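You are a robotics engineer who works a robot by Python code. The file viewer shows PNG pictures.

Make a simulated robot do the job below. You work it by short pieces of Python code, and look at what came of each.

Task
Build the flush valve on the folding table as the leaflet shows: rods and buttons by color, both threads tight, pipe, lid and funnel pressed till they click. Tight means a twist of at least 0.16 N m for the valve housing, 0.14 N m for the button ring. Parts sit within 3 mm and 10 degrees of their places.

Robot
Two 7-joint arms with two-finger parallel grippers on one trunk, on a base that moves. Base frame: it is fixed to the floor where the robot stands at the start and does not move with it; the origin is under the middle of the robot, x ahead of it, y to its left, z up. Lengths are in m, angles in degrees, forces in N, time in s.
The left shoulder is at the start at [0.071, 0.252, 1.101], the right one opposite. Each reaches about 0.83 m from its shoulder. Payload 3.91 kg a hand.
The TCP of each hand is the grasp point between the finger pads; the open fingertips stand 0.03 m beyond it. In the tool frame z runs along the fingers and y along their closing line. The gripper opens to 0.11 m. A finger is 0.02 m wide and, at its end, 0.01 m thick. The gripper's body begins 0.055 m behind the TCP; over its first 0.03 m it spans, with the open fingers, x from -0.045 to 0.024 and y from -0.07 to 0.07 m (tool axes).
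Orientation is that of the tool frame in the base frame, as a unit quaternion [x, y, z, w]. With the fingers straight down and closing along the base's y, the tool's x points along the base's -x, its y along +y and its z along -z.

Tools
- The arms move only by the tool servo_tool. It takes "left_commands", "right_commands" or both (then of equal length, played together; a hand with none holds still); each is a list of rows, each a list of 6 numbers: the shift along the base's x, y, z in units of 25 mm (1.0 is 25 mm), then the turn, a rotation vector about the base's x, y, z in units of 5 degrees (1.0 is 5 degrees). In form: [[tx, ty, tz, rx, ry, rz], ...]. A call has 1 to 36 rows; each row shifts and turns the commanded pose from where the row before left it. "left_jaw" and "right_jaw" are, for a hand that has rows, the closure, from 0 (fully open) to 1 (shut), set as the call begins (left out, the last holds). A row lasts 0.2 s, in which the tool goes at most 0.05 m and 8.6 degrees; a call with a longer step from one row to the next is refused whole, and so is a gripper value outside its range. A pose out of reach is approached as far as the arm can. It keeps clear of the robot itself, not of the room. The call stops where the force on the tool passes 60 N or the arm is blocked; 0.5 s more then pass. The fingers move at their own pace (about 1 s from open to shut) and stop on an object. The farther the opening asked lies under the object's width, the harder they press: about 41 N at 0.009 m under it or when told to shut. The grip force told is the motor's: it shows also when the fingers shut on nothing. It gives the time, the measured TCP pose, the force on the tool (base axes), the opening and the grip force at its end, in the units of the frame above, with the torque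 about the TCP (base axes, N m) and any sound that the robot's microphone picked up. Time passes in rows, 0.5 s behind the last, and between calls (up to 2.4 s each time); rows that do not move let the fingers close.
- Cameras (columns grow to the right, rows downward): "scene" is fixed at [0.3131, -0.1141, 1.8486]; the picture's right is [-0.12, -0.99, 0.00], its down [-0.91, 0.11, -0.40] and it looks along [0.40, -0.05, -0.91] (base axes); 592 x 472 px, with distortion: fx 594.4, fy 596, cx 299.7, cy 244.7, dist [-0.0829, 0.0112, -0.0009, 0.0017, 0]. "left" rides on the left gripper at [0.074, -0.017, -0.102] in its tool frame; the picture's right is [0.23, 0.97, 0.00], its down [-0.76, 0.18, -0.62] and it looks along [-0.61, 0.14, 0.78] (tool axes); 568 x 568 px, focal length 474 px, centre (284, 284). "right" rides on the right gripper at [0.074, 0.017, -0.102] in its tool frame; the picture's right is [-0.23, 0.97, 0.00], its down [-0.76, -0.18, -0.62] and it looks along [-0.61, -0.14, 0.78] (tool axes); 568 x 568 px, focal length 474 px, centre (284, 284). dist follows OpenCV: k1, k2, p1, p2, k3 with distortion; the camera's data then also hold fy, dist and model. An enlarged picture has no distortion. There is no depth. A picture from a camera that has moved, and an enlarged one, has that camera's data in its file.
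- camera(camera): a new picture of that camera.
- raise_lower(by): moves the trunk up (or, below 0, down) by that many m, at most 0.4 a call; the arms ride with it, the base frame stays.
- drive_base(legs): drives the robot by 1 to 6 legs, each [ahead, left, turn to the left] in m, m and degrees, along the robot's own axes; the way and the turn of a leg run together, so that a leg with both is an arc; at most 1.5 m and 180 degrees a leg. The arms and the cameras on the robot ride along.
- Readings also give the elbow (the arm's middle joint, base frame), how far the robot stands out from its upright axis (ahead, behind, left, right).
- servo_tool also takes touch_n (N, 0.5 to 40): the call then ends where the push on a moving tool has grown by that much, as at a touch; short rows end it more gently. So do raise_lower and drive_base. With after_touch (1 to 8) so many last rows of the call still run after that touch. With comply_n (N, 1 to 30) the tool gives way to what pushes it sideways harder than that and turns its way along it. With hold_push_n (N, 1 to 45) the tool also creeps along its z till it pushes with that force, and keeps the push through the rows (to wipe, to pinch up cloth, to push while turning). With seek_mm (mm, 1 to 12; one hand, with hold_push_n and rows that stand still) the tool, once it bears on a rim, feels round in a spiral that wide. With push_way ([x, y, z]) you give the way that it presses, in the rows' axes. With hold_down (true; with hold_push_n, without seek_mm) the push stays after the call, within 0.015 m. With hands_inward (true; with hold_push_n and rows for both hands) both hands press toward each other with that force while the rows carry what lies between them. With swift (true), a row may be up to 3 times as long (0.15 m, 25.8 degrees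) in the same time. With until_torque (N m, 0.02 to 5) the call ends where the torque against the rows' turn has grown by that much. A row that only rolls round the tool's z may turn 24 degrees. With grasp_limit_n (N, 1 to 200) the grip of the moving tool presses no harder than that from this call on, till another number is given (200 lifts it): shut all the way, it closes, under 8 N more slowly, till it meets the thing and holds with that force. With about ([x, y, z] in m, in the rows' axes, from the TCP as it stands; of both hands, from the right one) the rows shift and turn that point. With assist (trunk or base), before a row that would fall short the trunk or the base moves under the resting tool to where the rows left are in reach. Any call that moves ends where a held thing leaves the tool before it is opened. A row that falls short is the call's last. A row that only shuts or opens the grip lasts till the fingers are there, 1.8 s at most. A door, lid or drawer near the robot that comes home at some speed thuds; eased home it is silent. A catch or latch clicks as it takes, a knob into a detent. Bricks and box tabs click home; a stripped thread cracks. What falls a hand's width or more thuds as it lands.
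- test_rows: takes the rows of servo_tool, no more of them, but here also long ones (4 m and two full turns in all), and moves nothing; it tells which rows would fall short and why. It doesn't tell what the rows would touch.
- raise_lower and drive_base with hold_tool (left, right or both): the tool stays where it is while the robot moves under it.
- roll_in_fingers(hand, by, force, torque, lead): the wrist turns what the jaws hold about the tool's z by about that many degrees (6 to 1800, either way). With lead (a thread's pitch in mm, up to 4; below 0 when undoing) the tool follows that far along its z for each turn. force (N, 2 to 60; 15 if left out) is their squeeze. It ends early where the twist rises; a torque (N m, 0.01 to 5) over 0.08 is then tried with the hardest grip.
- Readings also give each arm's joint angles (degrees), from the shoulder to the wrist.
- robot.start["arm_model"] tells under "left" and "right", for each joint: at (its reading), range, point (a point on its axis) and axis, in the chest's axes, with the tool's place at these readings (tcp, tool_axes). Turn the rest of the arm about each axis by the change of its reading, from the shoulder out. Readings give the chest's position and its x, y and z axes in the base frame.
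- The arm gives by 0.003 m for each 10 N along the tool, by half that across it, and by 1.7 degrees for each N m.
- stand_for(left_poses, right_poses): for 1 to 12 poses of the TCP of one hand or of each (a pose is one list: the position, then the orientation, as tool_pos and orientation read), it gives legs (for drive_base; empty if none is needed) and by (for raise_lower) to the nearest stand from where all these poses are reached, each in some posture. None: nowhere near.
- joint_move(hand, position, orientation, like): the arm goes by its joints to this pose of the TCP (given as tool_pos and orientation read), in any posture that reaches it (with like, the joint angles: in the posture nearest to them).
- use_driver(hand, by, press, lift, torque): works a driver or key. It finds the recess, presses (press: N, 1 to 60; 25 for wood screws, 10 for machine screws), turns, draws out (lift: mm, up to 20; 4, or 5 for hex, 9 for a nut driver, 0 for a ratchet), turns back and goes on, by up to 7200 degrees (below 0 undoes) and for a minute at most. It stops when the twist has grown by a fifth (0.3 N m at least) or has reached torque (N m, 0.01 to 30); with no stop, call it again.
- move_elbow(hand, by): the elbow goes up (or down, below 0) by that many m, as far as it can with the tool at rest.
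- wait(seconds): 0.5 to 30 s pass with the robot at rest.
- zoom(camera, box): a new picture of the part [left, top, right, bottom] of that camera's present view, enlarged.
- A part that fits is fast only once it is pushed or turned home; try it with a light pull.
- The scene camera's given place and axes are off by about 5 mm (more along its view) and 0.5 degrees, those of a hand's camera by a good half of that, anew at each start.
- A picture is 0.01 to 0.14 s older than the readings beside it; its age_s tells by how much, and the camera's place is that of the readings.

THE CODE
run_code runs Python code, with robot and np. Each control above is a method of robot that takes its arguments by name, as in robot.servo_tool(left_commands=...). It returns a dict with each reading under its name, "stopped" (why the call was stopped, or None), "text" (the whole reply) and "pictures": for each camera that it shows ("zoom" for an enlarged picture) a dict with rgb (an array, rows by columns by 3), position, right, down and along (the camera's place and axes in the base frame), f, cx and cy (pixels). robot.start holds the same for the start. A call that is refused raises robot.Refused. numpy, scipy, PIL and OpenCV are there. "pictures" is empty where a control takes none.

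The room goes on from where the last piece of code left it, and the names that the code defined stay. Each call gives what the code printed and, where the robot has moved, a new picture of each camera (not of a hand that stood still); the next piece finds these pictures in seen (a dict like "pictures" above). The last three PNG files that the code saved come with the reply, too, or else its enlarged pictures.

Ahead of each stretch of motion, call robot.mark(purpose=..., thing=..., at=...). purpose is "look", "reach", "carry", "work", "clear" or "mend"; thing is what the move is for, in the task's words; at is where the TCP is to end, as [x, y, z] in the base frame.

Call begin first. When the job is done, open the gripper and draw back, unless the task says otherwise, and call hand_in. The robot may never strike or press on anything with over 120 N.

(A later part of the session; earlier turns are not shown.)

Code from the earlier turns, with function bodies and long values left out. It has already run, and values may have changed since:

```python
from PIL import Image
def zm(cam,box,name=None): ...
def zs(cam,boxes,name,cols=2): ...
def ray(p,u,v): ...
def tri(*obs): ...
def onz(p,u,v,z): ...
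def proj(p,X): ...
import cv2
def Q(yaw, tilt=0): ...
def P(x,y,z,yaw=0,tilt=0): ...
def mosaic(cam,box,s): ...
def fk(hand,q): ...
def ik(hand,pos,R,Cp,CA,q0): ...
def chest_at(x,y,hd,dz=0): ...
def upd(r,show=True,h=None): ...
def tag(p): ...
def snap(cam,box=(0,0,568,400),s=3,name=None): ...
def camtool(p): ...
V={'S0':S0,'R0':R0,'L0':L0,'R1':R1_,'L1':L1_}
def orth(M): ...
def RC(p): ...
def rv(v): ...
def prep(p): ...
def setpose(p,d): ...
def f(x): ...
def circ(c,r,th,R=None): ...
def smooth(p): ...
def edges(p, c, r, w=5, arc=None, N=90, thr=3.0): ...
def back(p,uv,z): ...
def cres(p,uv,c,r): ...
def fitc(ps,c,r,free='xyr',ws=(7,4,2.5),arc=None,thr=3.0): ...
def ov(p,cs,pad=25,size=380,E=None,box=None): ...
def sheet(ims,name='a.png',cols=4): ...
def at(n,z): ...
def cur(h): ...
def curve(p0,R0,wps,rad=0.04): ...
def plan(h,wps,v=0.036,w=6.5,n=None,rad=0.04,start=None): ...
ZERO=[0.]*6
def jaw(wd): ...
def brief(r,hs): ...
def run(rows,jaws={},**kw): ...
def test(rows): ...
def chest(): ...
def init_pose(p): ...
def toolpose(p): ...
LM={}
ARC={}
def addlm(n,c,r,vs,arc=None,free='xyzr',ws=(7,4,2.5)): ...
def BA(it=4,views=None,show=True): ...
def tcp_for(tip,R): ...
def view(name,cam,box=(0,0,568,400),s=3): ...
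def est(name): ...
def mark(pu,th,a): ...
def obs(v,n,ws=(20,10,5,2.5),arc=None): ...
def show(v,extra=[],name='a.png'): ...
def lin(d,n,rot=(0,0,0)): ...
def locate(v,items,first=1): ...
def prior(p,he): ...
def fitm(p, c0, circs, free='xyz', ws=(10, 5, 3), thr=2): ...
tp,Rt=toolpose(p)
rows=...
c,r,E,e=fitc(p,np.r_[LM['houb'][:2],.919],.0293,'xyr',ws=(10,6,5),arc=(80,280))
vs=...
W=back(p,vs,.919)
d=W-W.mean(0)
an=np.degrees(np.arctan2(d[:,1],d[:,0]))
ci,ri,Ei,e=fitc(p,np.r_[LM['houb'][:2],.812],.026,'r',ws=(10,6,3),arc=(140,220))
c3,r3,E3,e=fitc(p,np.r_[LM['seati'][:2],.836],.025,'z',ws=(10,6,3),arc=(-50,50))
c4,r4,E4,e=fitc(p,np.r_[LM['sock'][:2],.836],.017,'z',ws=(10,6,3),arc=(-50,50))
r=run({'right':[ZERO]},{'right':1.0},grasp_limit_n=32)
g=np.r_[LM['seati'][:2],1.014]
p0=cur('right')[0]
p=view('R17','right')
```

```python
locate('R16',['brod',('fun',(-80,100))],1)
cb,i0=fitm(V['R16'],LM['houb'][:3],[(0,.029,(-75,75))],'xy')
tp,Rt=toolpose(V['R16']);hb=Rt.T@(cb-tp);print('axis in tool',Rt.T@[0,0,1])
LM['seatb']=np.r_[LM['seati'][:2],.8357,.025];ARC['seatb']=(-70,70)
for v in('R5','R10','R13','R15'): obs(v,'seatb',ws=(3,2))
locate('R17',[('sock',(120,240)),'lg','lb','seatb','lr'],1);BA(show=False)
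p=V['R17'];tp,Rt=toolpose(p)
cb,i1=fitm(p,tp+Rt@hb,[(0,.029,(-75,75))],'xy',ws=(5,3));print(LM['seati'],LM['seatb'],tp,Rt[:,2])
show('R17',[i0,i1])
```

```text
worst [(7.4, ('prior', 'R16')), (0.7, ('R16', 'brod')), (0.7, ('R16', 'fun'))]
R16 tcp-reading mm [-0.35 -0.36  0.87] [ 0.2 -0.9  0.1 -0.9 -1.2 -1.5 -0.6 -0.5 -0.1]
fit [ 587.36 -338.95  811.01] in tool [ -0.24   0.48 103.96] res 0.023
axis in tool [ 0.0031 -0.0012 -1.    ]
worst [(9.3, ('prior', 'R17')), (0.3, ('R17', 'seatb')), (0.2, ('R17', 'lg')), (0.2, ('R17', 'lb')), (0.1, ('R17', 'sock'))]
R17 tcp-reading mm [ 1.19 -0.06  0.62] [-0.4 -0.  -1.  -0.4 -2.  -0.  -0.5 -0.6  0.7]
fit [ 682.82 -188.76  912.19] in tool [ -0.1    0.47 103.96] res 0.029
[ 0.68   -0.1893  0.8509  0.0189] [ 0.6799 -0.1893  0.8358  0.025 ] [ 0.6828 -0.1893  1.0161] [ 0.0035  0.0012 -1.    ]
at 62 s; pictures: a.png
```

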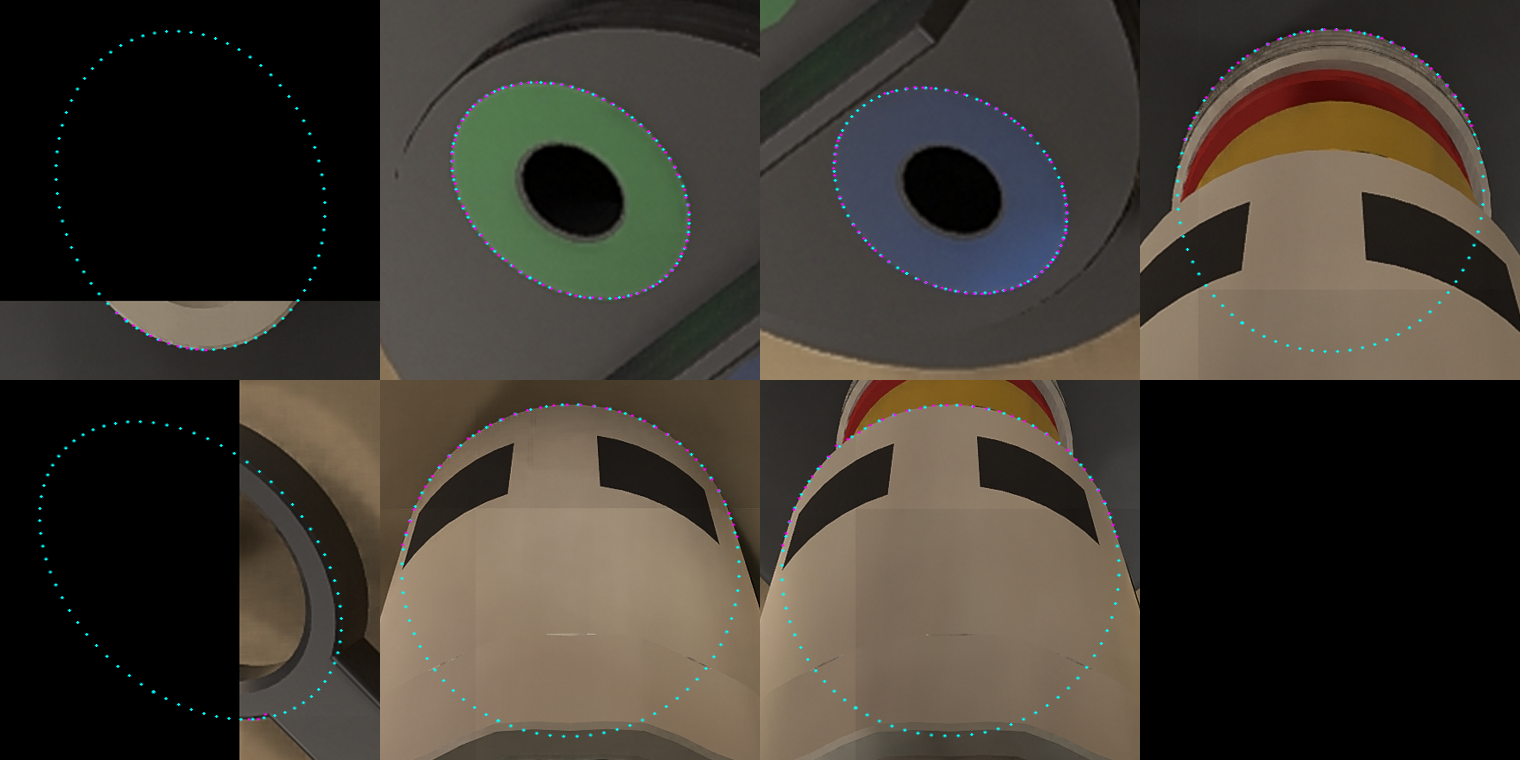

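```python
d=LM['seatb'][:2]-cb[:2]
rows=lin([d[0],d[1],-.008],2)+lin([0,0,-.05],10)+lin([0,0,-.016],8)
r=run({'right':rows},touch_n=5,comply_n=2)
p=view('R18','right')
locate('R18',[('sock',(110,250)),'lg','lb'],1)
tp,Rt=toolpose(p)
cb,i1=fitm(p,tp+Rt@hb,[(0,.029,(-75,75))],'xy',ws=(5,3));print(LM['seatb'],tp,Rt[:,2]);show('R18',[i1])
```

```text
t 66.0 stopped: stopped in row 18 (right hand): the force on the tool changed by as much as was asked; the commanded pose now lies on the row's line, as far along as the tool got | right joints allow a turn about the tool's z of: [360.0, -10.0] / stopped in row 18 (right hand): the force on the tool changed by as much as was asked; the commanded pose now lies on the row's line, as far along as the tool got
  right [0.6786, -0.1874, 0.9485] ypr [50.05  0.1  -0.05] F [1.1, -0.2, 0.0] T [-0.01, -0.03, 0.0] w 0.0584 g 31.3 q [ 124.   11.  -87.   92.  -86.   93. -161.]
   right joints allow a turn about the tool's z of [360.0, -10.0]
worst [(11.4, ('prior', 'R18')), (0.3, ('R18', 'sock')), (0.3, ('R18', 'lb')), (0.2, ('R18', 'lg'))]
R18 tcp-reading mm [ 1.32 -1.55  0.82] [-0.3 -0.8 -0.6 -1.2 -0.8 -0.1 -0.4  0.4  0.6]
fit [ 680.01 -189.24  845.36] in tool [  0.39  -0.02 103.96] res 0.021
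[ 0.6799 -0.1893  0.8358  0.025 ] [ 0.6799 -0.189   0.9493] [ 0.0032  0.0002 -1.    ]
at 66 s; pictures: scene, right, a.png
```

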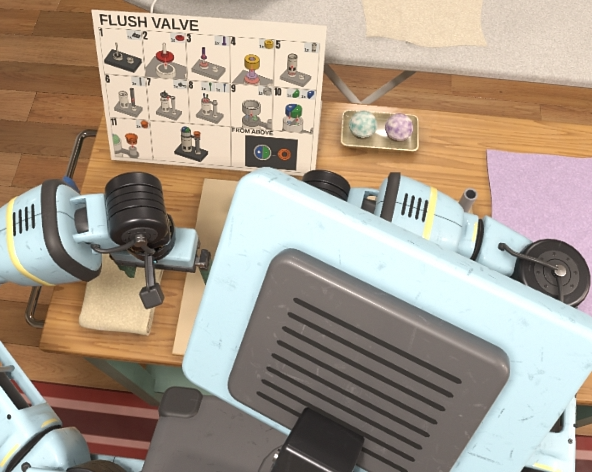

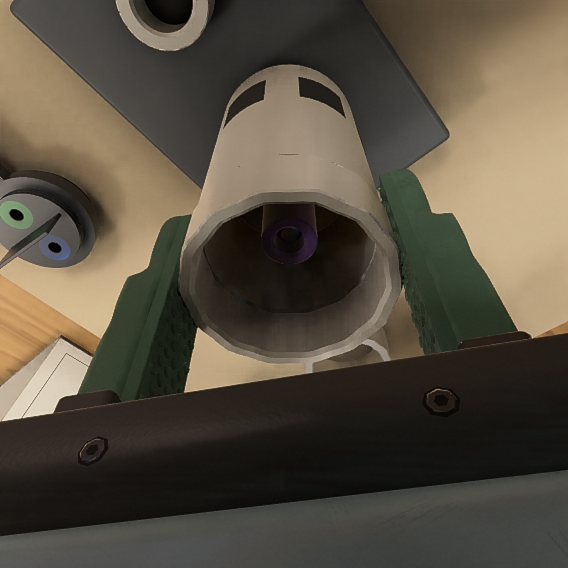

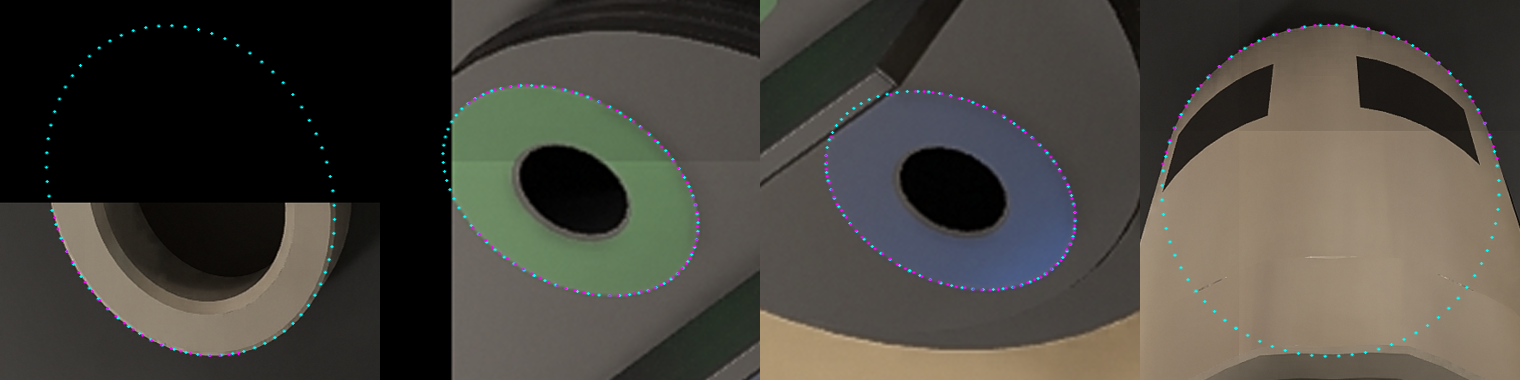

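```python
mark('work','valve housing',[.680,-.189,.941])
rows=lin([0,0,0],32,(0,0,-320))
test({'right':rows})
r=run({'right':rows},hold_push_n=5,until_torque=0.08,grasp_limit_n=12)
```

```text
every row is in reach
t 72.9 stopped: None | right joints allow a turn about the tool's z of: [10.0, -330.0]
  right [0.6807, -0.1892, 0.9462] ypr [89.68  0.24 -0.08] F [0.2, 0.3, 3.0] T [0.0, 0.04, 0.02] w 0.0589 g 14.1 q [127.  11. -92.  92. -83.  89. 159.]
   right joints allow a turn about the tool's z of [10.0, -330.0]
at 73 s; pictures: scene, right
```

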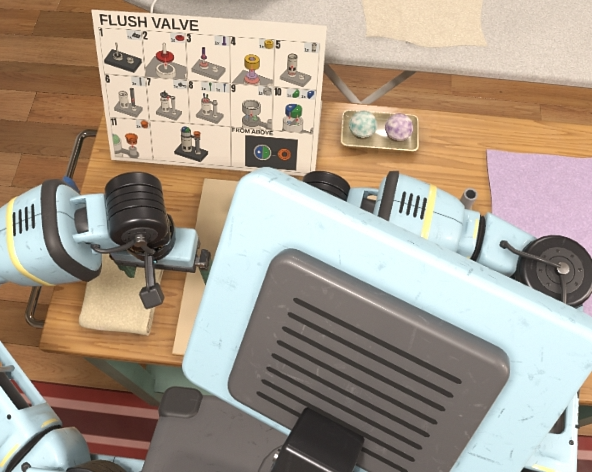

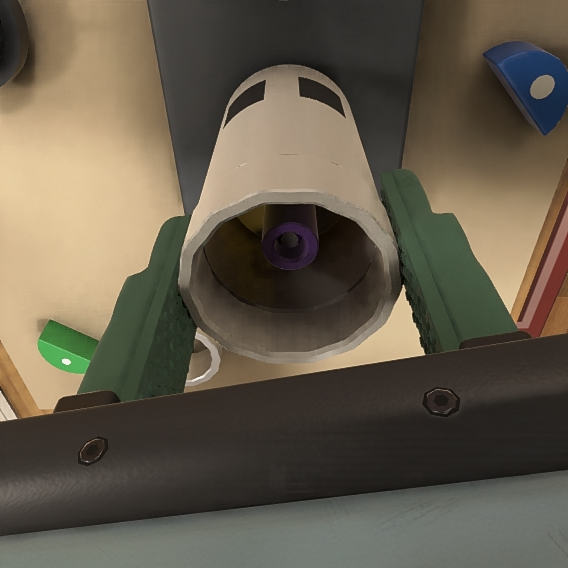

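```python
def unwind(deg,wd):
    n=int(np.ceil(deg/23.5))+1;sp=np.ones(n);sp[0]=sp[-1]=.5;sp*=deg/sp.sum()
    ax=-cur('right')[1].apply([0,0,1])
    run({'right':[ZERO]},{'right':jaw(wd)})
    return run({'right':[[0,0,0,0,0,float(s/5)] for s in sp]})
unwind(308.6,.068)
p=view('R19','right');locate('R19',[('sock',(110,250)),'lg','lb'],1)
tp,Rt=toolpose(p)
cb,i1=fitm(p,np.r_[LM['seatb'][:2],.8427],[(0,.029,(-75,75))],'z',ws=(5,3));print(LM['seatb'],tp,Rt[:,2])
ct,i2=fitm(p,np.r_[LM['seatb'][:2],.952],[(0,.0294,(100,260))],'z',ws=(12,6));show('R19',[i1,i2])
```

```text
t 73.6 stopped: None | right joints allow a turn about the tool's z of: [10.0, -330.0]
  right [0.6786, -0.1873, 0.9456] ypr [90.08  0.24 -0.08] F [0.6, -0.1, 0.6] T [0.0, 0.02, -0.04] w 0.0679 g 0.0 q [127.  11. -92.  92. -83.  89. 159.]
   right_mean force [0.53, -0.06, 0.89]
   right joints allow a turn about the tool's z of [10.0, -330.0]
t 77.0 stopped: None | right joints allow a turn about the tool's z of: [320.0, -20.0]
  right [0.6797, -0.1895, 0.9464] ypr [38.64  0.29  0.14] F [-0.2, 1.0, 0.6] T [-0.01, -0.02, 0.01] w 0.0679 g 0.0 q [ 121.   11.  -85.   92.  -89.   95. -150.]
   right joints allow a turn about the tool's z of [320.0, -20.0]
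worst [(2.6, ('prior', 'R19')), (0.8, ('R19', 'lb')), (0.3, ('R19', 'lg')), (0.1, ('R19', 'sock'))]
R19 tcp-reading mm [-0.01 -0.19 -0.64] [-0.2 -0.4  0.  -0.6 -0.7  0.1  0.   0.7 -0.7]
fit [ 679.95 -189.32  842.82] in tool [  0.12  -0.05 102.94] res 0.064
[ 0.6799 -0.1893  0.8358  0.025 ] [ 0.6797 -0.1897  0.9458] [ 0.0031  0.0047 -1.    ]
fit [ 679.95 -189.32  952.1 ] in tool [-0.47  0.15 -6.34] res 0.177
at 77 s; pictures: scene, right, a.png
```

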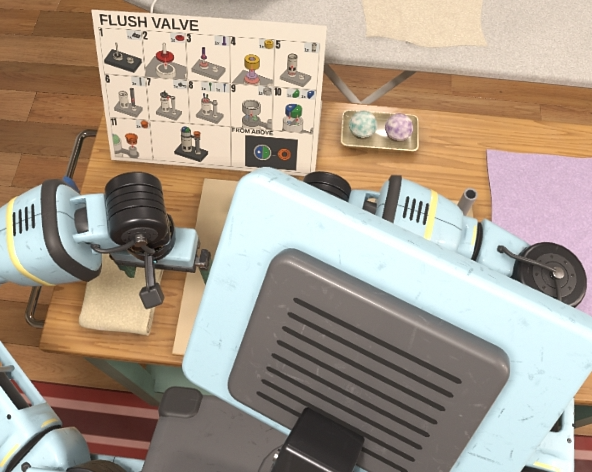

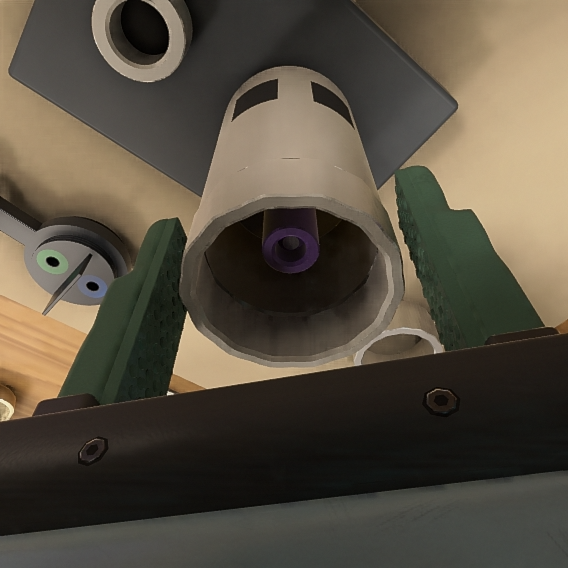

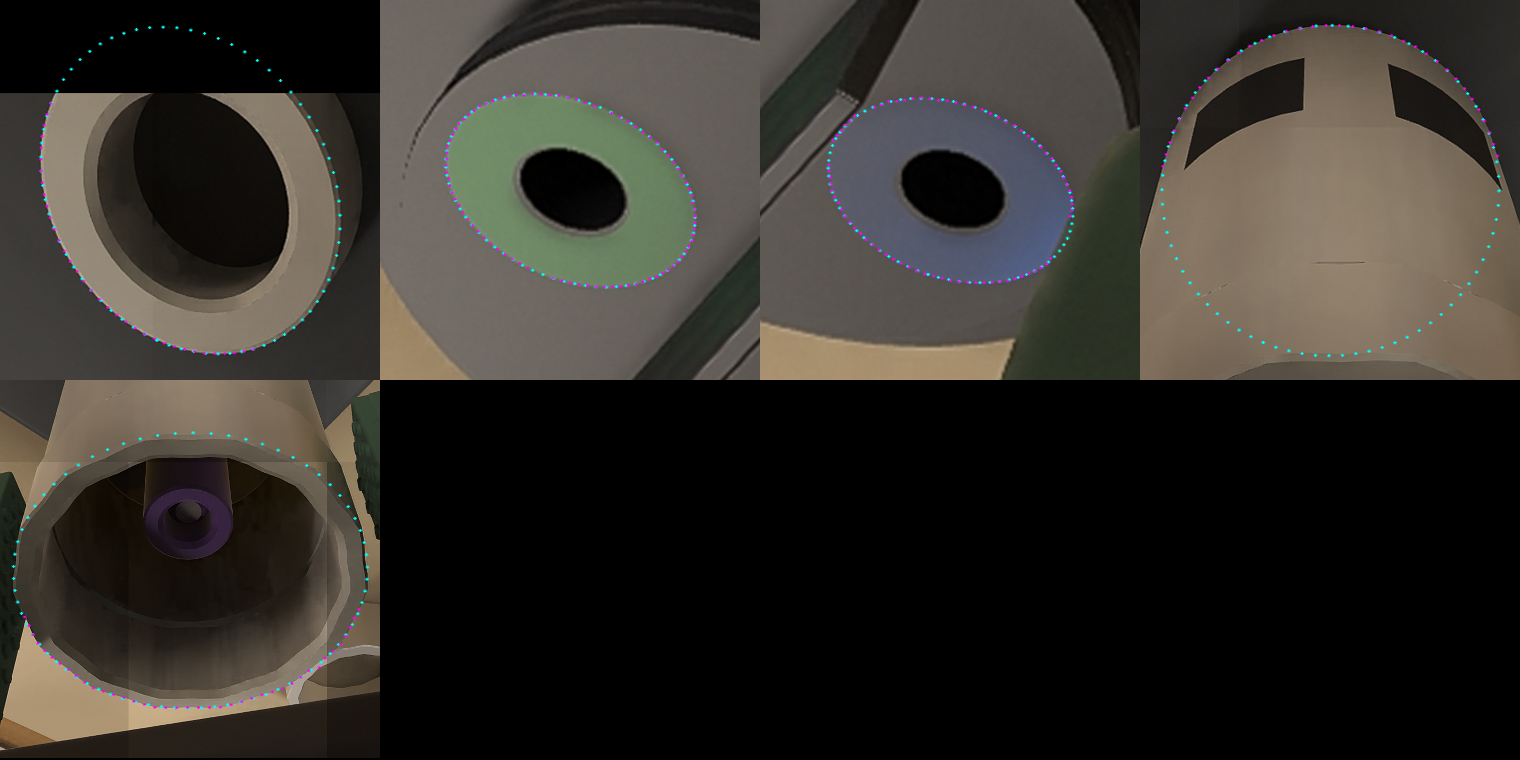

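```python
run({'right':[ZERO]},{'right':1.0},grasp_limit_n=12)
r=run({'right':lin([0,0,0],31,(0,0,-310))},hold_push_n=4,until_torque=0.08)
```

```text
t 78.2 stopped: None | right joints allow a turn about the tool's z of: [320.0, -20.0]
  right [0.6795, -0.189, 0.9466] ypr [38.79  0.29  0.14] F [-0.5, 0.5, 0.1] T [-0.01, 0.02, 0.0] w 0.0585 g 8.2 q [ 121.   11.  -85.   92.  -88.   95. -150.]
   right_mean force [-0.41, 0.4, 0.0]
   right joints allow a turn about the tool's z of [320.0, -20.0]
t 84.9 stopped: None | right joints allow a turn about the tool's z of: [10.0, -330.0]
  right [0.679, -0.1888, 0.9429] ypr [88.54  0.4   0.09] F [-2.2, 0.1, 4.6] T [-0.01, 0.01, 0.03] w 0.0585 g 7.8 q [121.  11. -84.  92. -89.  95. 160.]
   right joints allow a turn about the tool's z of [10.0, -330.0]
at 85 s; pictures: scene, right
```

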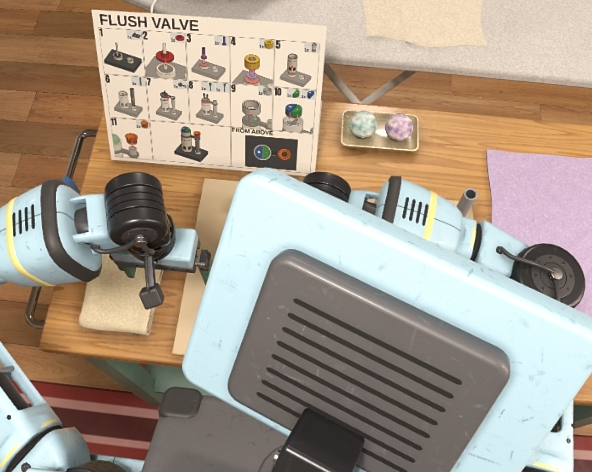

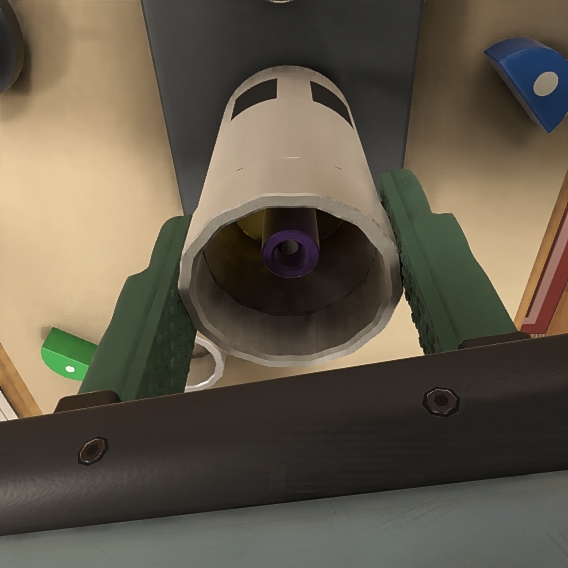

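```python
unwind(308.6,.068)
p=view('R20','right');locate('R20',[('sock',(110,250)),'lg','lb'],1)
tp,Rt=toolpose(p)
cb,i1=fitm(p,np.r_[LM['seatb'][:2],.840],[(0,.029,(-75,75))],'z',ws=(5,3));print(tp,Rt[:,2])
ct,i2=fitm(p,np.r_[LM['seatb'][:2],.9495],[(0,.0294,(100,260))],'z',ws=(12,6));sheet([i1,i2])
d=LM['seatb'][:2]-tp[:2];print(d);assert np.linalg.norm(d)<.002
run({'right':lin([d[0],d[1],0],1)+[ZERO]*2},{'right':1.0},grasp_limit_n=12)
r=run({'right':lin([0,0,0],31,(0,0,-310))},hold_push_n=4,until_torque=0.08)
```

```text
t 86.0 stopped: None | right joints allow a turn about the tool's z of: [10.0, -330.0]
  right [0.6793, -0.1888, 0.9429] ypr [88.22  0.32  0.01] F [-0.2, -0.8, 0.4] T [0.0, -0.01, 0.0] w 0.0673 g 0.0 q [121.  11. -84.  92. -89.  95. 161.]
   right_mean force [-0.66, 0.31, -0.45]
   right joints allow a turn about the tool's z of [10.0, -330.0]
t 89.4 stopped: None | right joints allow a turn about the tool's z of: [320.0, -20.0]
  right [0.6796, -0.1893, 0.9412] ypr [37.34  0.29 -0.22] F [-0.4, -0.4, 0.3] T [0.0, 0.0, -0.01] w 0.0673 g 0.1 q [ 120.   11.  -84.   93.  -90.   96. -148.]
   right joints allow a turn about the tool's z of [320.0, -20.0]
worst [(5.4, ('prior', 'R20')), (0.4, ('R20', 'lg')), (0.3, ('R20', 'sock')), (0.1, ('R20', 'lb'))]
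R20 tcp-reading mm [ 0.57 -0.86  0.03] [ 0.5 -0.1 -0.6 -0.2 -1.3 -0.6 -0.9  0.5 -0.4]
fit [ 679.95 -189.32  839.94] in tool [  0.24   1.14 101.28] res 0.001
[ 0.6802 -0.1902  0.9412] [ 0.0065  0.0009 -1.    ]
fit [ 679.95 -189.32  949.05] in tool [-0.38  0.78 -7.83] res 0.18
[-0.0002  0.0008]
t 90.7 stopped: None | right joints allow a turn about the tool's z of: [320.0, -20.0]
  right [0.6798, -0.1886, 0.9407] ypr [37.34  0.29 -0.22] F [0.0, 0.2, 0.2] T [-0.03, -0.04, 0.02] w 0.0592 g 12.0 q [ 120.   11.  -84.   92.  -90.   96. -148.]
   right_mean force [0.43, 0.18, 0.11]
   right joints allow a turn about the tool's z of [320.0, -20.0]
t 97.4 stopped: None | right joints allow a turn about the tool's z of: [10.0, -330.0]
  right [0.679, -0.1879, 0.938] ypr [87.25  0.16  0.  ] F [0.6, -1.0, 4.8] T [-0.03, 0.05, 0.04] w 0.0592 g 11.8 q [117.  10. -80.  92. -93.  99. 162.]
   right joints allow a turn about the tool's z of [10.0, -330.0]
at 97 s; pictures: scene, right, a.png
```

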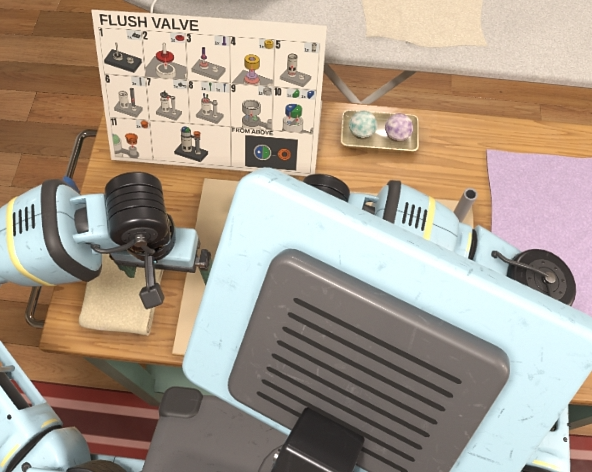

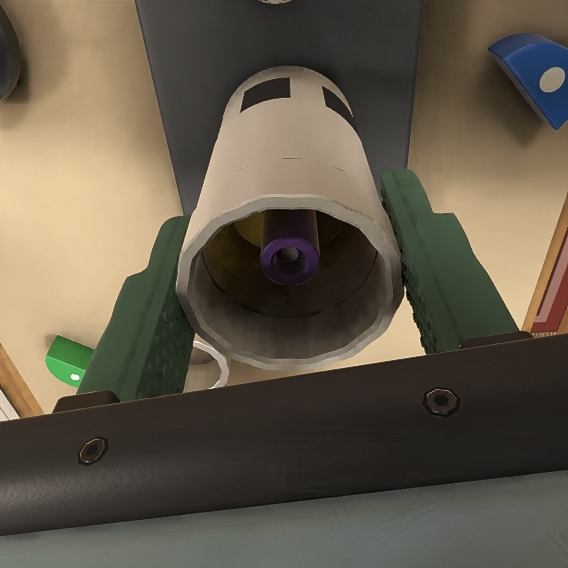

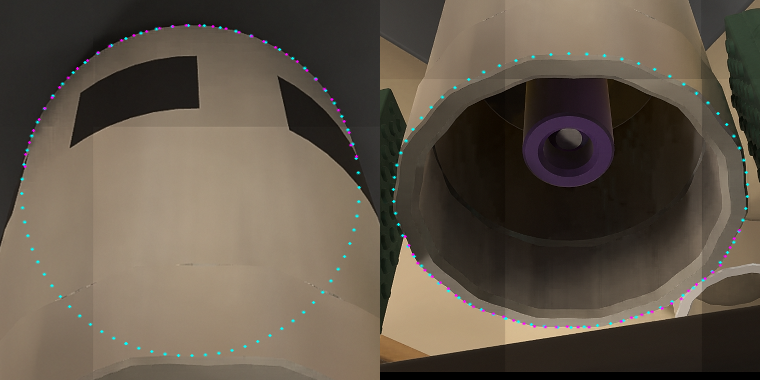

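```python
unwind(308.6,.068)
p=view('R21','right');locate('R21',[('sock',(110,250)),'lg','lb'],1)
tp,Rt=toolpose(p)
cb,i1=fitm(p,np.r_[LM['seatb'][:2],.8373],[(0,.029,(-75,75))],'z',ws=(5,3));print(tp,Rt[:,2])
ct,i2=fitm(p,np.r_[LM['seatb'][:2],.9465],[(0,.0294,(100,260))],'z',ws=(12,6));sheet([i1,i2])
d=LM['seatb'][:2]-tp[:2];print(d);assert np.linalg.norm(d)<.002
run({'right':lin([d[0],d[1],0],1)+[ZERO]*2},{'right':1.0},grasp_limit_n=12)
r=run({'right':lin([0,0,0],36,(0,0,-234))},hold_push_n=4,until_torque=0.08)
```

```text
t 98.3 stopped: None | right joints allow a turn about the tool's z of: [10.0, -330.0]
  right [0.679, -0.1878, 0.9381] ypr [87.25  0.16  0.  ] F [-0.4, -0.2, -1.1] T [-0.01, 0.0, -0.02] w 0.0685 g 0.1 q [117.  10. -80.  92. -93.  99. 162.]
   right_mean force [0.0, 0.5, 0.26]
   right joints allow a turn about the tool's z of [10.0, -330.0]
t 101.8 stopped: None | right joints allow a turn about the tool's z of: [320.0, -20.0]
  right [0.6801, -0.1874, 0.9356] ypr [35.89  0.51  0.08] F [-0.2, -0.2, -0.2] T [0.01, 0.01, -0.02] w 0.0685 g 0.0 q [ 118.   10.  -83.   93.  -92.   97. -147.]
   right joints allow a turn about the tool's z of [320.0, -20.0]
worst [(5.9, ('prior', 'R21')), (0.6, ('R21', 'lg')), (0.4, ('R21', 'sock')), (0.3, ('R21', 'lb'))]
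R21 tcp-reading mm [-0.42 -0.81  0.85] [-1.1  0.   0.4 -0.7 -1.  -0.5  0.5 -0.   0.1]
fit [ 679.95 -189.32  838.12] in tool [ 1.18 -1.04 98.33] res 0.029
[ 0.6797 -0.1882  0.9365] [ 0.0063  0.0044 -1.    ]
fit [ 679.95 -189.32  946.77] in tool [  0.35  -1.05 -10.31] res 0.233
[ 0.0003 -0.0011]
t 102.6 stopped: None | right joints allow a turn about the tool's z of: [320.0, -20.0]
  right [0.6795, -0.1891, 0.937] ypr [36.    0.36  0.  ] F [-0.4, 0.0, 0.5] T [-0.04, -0.02, -0.03] w 0.0595 g 12.0 q [ 118.   11.  -83.   93.  -92.   97. -147.]
   right_mean force [-0.05, -0.67, 0.2]
   right joints allow a turn about the tool's z of [320.0, -20.0]
t 107.0 stopped: stopped in row 20 (right hand): the torque grew by the amount asked; the commanded pose is now the measured one | right joints allow a turn about the tool's z of: [200.0, -140.0] / stopped in row 20 (right hand): the torque grew by the amount asked; the commanded pose is now the measured one
  right [0.6785, -0.1884, 0.9352] ypr [-81.4    0.41   0.05] F [0.5, 0.7, 0.7] T [-0.06, 0.06, -0.11] w 0.0594 g 11.7 q [117.  10. -81.  92. -93.  99. -29.]
   right joints allow a turn about the tool's z of [200.0, -140.0]
at 107 s; pictures: scene, right, a.png
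```

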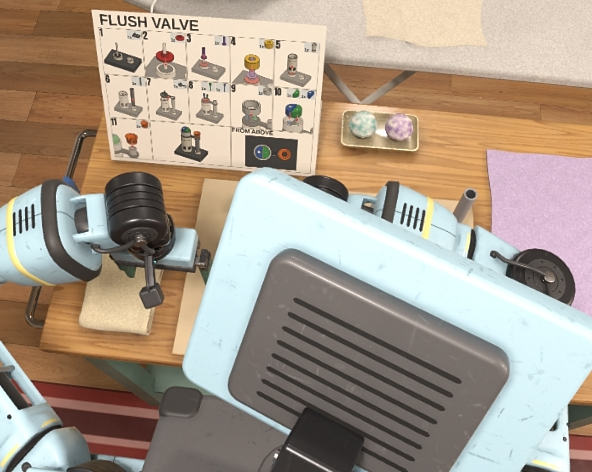

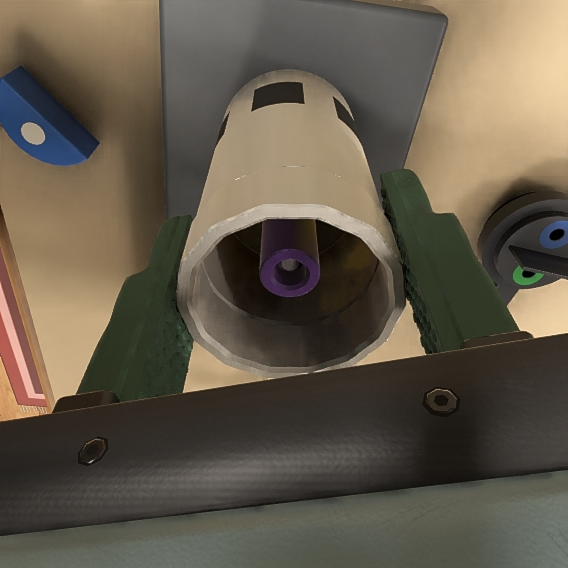

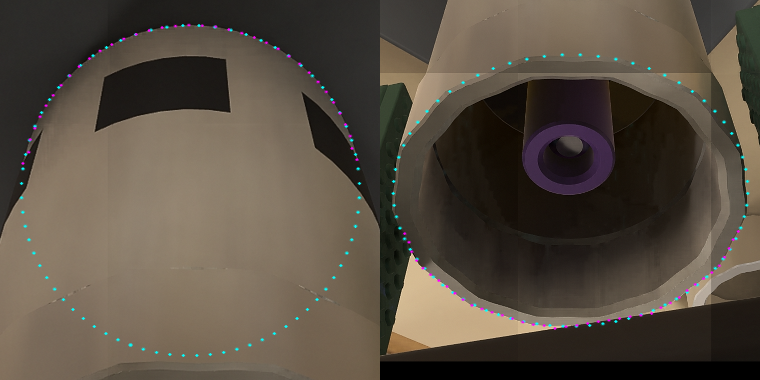

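```python
pa=view('R22','right')
r=run({'right':lin([0,0,-.0005],5,(0,0,-5))},until_torque=0.45,grasp_limit_n=20)
print(r['text'])
```

```text
t 108.3 stopped: None | right joints allow a turn about the tool's z of: [200.0, -140.0]
  right [0.6785, -0.1884, 0.9352] ypr [-86.19   0.33   0.15] F [3.1, 1.2, 4.3] T [-0.02, 0.01, 0.16] w 0.0589 g 20.0 q [117.  10. -81.  92. -93.  99. -25.]
   right joints allow a turn about the tool's z of [200.0, -140.0]
clock: 108.3
left_tool_pos: [0.6588, 0.0415, 1.0223]
left_orientation: [0.109, 0.994, 0.001, 0.0]
left_ft_force: [-1.1, -0.5, 0.1]
left_torque: [0.0, -0.02, -0.02]
left_gripper_width: 0.11
left_grasp_force: 0.0
left_joint angles: [130.4, 54.8, -79.5, 123.8, -74.2, 102.2, -108.7]
left_elbow: [0.5983, 0.3322, 1.1415]
right_tool_pos: [0.6785, -0.1884, 0.9352]
right_orientation: [0.683, 0.73, -0.001, 0.003]
right_ft_force: [3.1, 1.2, 4.3]
right_torque: [-0.02, 0.01, 0.16]
right_gripper_width: 0.0589
right_grasp_force: 20.0
right_joint angles: [116.6, 10.0, -80.8, 92.4, -93.2, 99.1, -24.6]
right_elbow: [0.5399, -0.4608, 1.0816]
right joints allow a turn about the tool's z of: [200.0, -140.0]
trunk travel left (down, up): [-0.36, 0.154]
robot x, y, heading: [0.2141, -0.0985, -12.7]
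stands out: [0.538, 0.304, 0.575, 0.341]
chest position: [0.2635, -0.1098, 1.1071]
chest axes: [[0.8441, -0.1906, -0.5012], [0.2202, 0.9755, -0.0001], [0.4889, -0.1102, 0.8654]]
at 108 s; pictures: scene, right, 433_zoom.png, 434_zoom.png, 435_zoom.png
```

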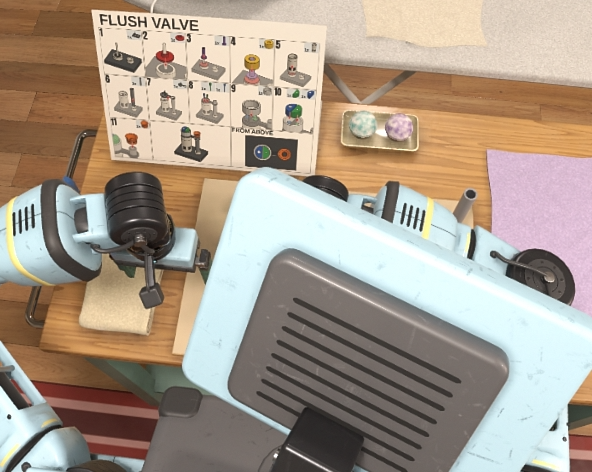

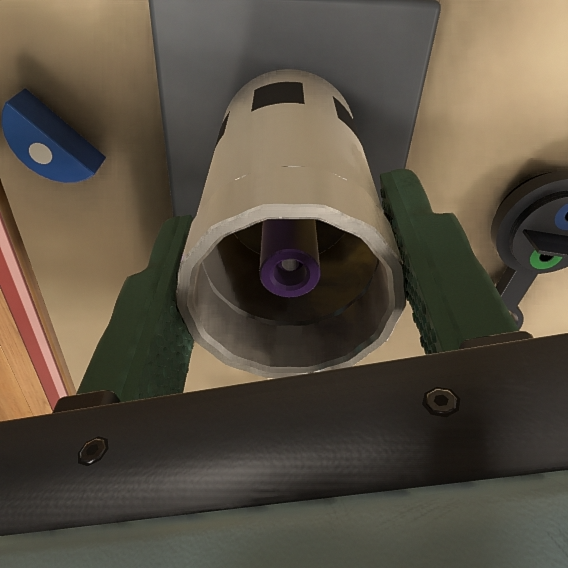

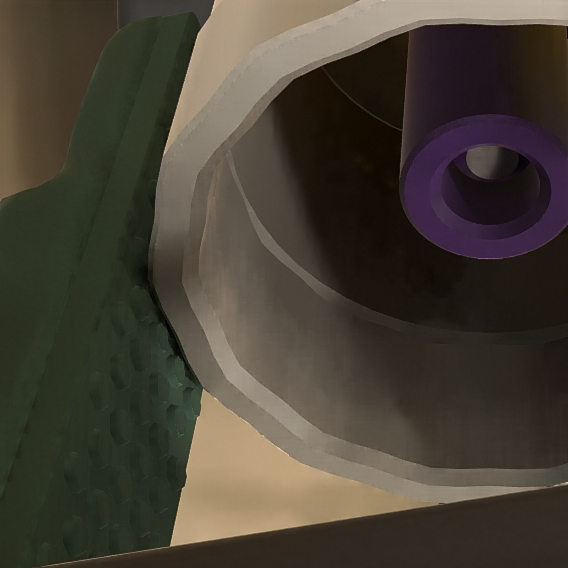

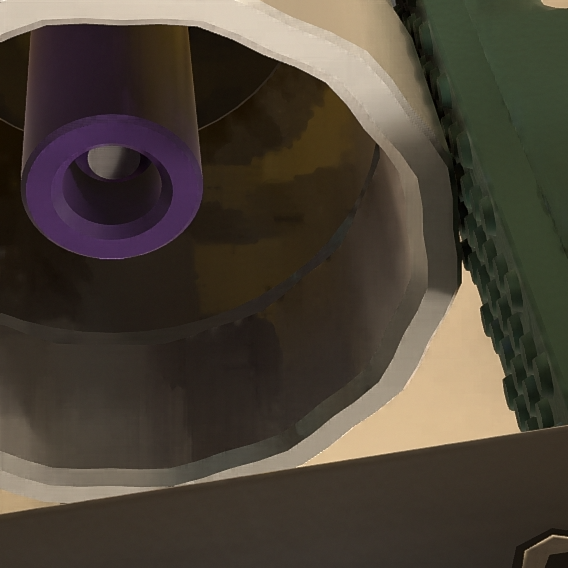

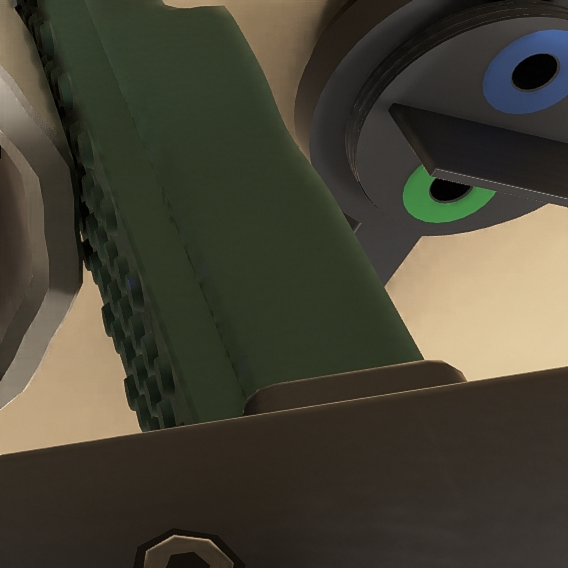

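```python
r=run({'right':lin([0,0,0],5,(0,0,-8))+[ZERO]},until_torque=0.2)
pb=view('R23','right')
locate('R22',['bdot','lb'],1);locate('R23',['bdot','lg'],1)
sheet([cv2.resize(q['rgb'],(851,600)) for q in(pa,pb)])
```

```text
t 109.6 stopped: None | right joints allow a turn about the tool's z of: [190.0, -150.0]
  right [0.6785, -0.1884, 0.9351] ypr [-93.81   0.4    0.09] F [0.1, 2.2, 2.6] T [-0.05, 0.03, 0.26] w 0.0589 g 19.9 q [116.  10. -81.  92. -93.  99. -17.]
   right joints allow a turn about the tool's z of [190.0, -150.0]
worst [(4.5, ('prior', 'R22')), (0.6, ('R22', 'bdot')), (0.2, ('R22', 'lb'))]
R22 tcp-reading mm [ 1.25 -0.13  0.16] [-0.1 -0.  -0.5  0.3  0.6 -0.2  0.2 -0.4  1. ]
worst [(8.5, ('prior', 'R23')), (0.6, ('R23', 'lg')), (0.5, ('R23', 'bdot'))]
R23 tcp-reading mm [ 1.49 -0.17  0.23] [-0.1  0.7  0.6  0.7  0.8 -1.   0.5 -0.8  1. ]
at 110 s; pictures: scene, right, a.png
```

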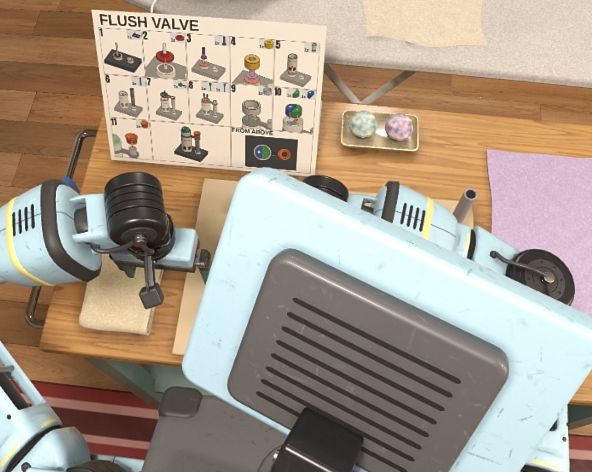

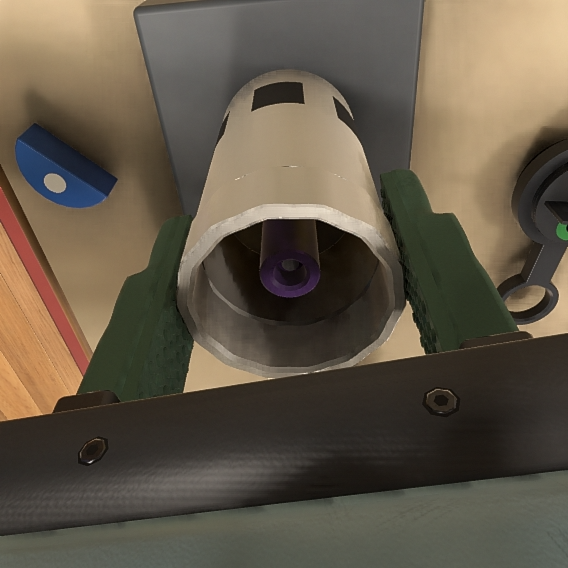

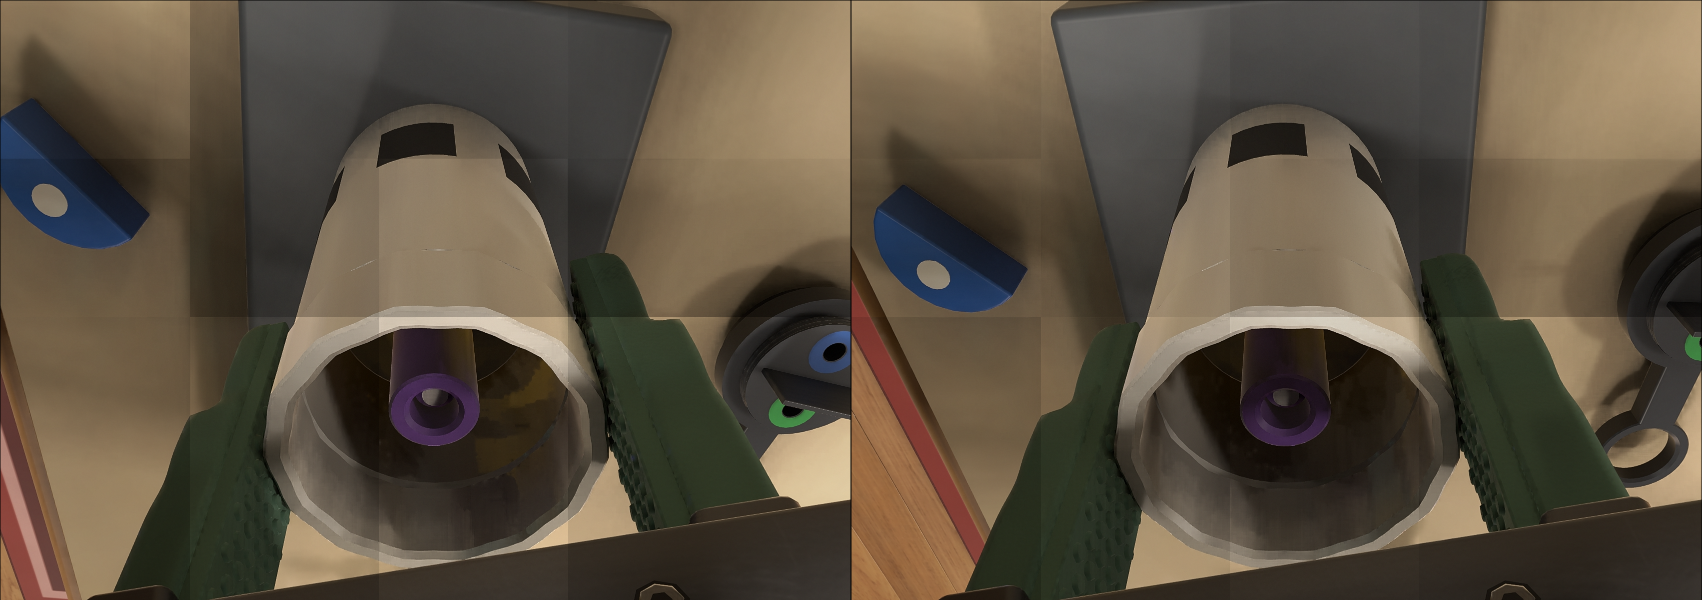

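```python
mark('clear','valve housing',[.68,-.19,1.0])
run({'right':[ZERO]},{'right':jaw(.072)})
tp,Rt=est('R23')
g=np.array([.7668,-.4692,.956]);mark('reach','pipe',g)
rows=plan('right',[(np.r_[tp[:2],1.02],Q(-85)),(np.r_[g[:2],1.015],Q(-35)),(np.r_[g[:2],1.0],Q(-35))],rad=0.03,start=est('R23'))
run({'right':rows})
p=view('R24','right');Image.fromarray(p['rgb']).save('b.png')
```

```text
t 110.2 stopped: None | right joints allow a turn about the tool's z of: [190.0, -150.0]
  right [0.6796, -0.1898, 0.9328] ypr [-94.3    0.32   0.01] F [-0.5, 0.2, -0.2] T [0.01, 0.0, 0.0] w 0.0721 g 0.0 q [116.  10. -81.  92. -93.  99. -17.]
   right_mean force [0.48, 1.46, 1.06]
   right joints allow a turn about the tool's z of [190.0, -150.0]
t 113.6 stopped: None | right joints allow a turn about the tool's z of: [290.0, -50.0]
  right [0.7669, -0.4722, 0.9988] ypr [-35.53  -0.14   0.07] F [0.2, -0.1, 0.5] T [0.02, 0.0, -0.03] w 0.0721 g 0.1 q [ 125.   32.  -81.   69.  -90.  102. -120.]
   right joints allow a turn about the tool's z of [290.0, -50.0]
at 114 s; pictures: scene, right, b.png
```

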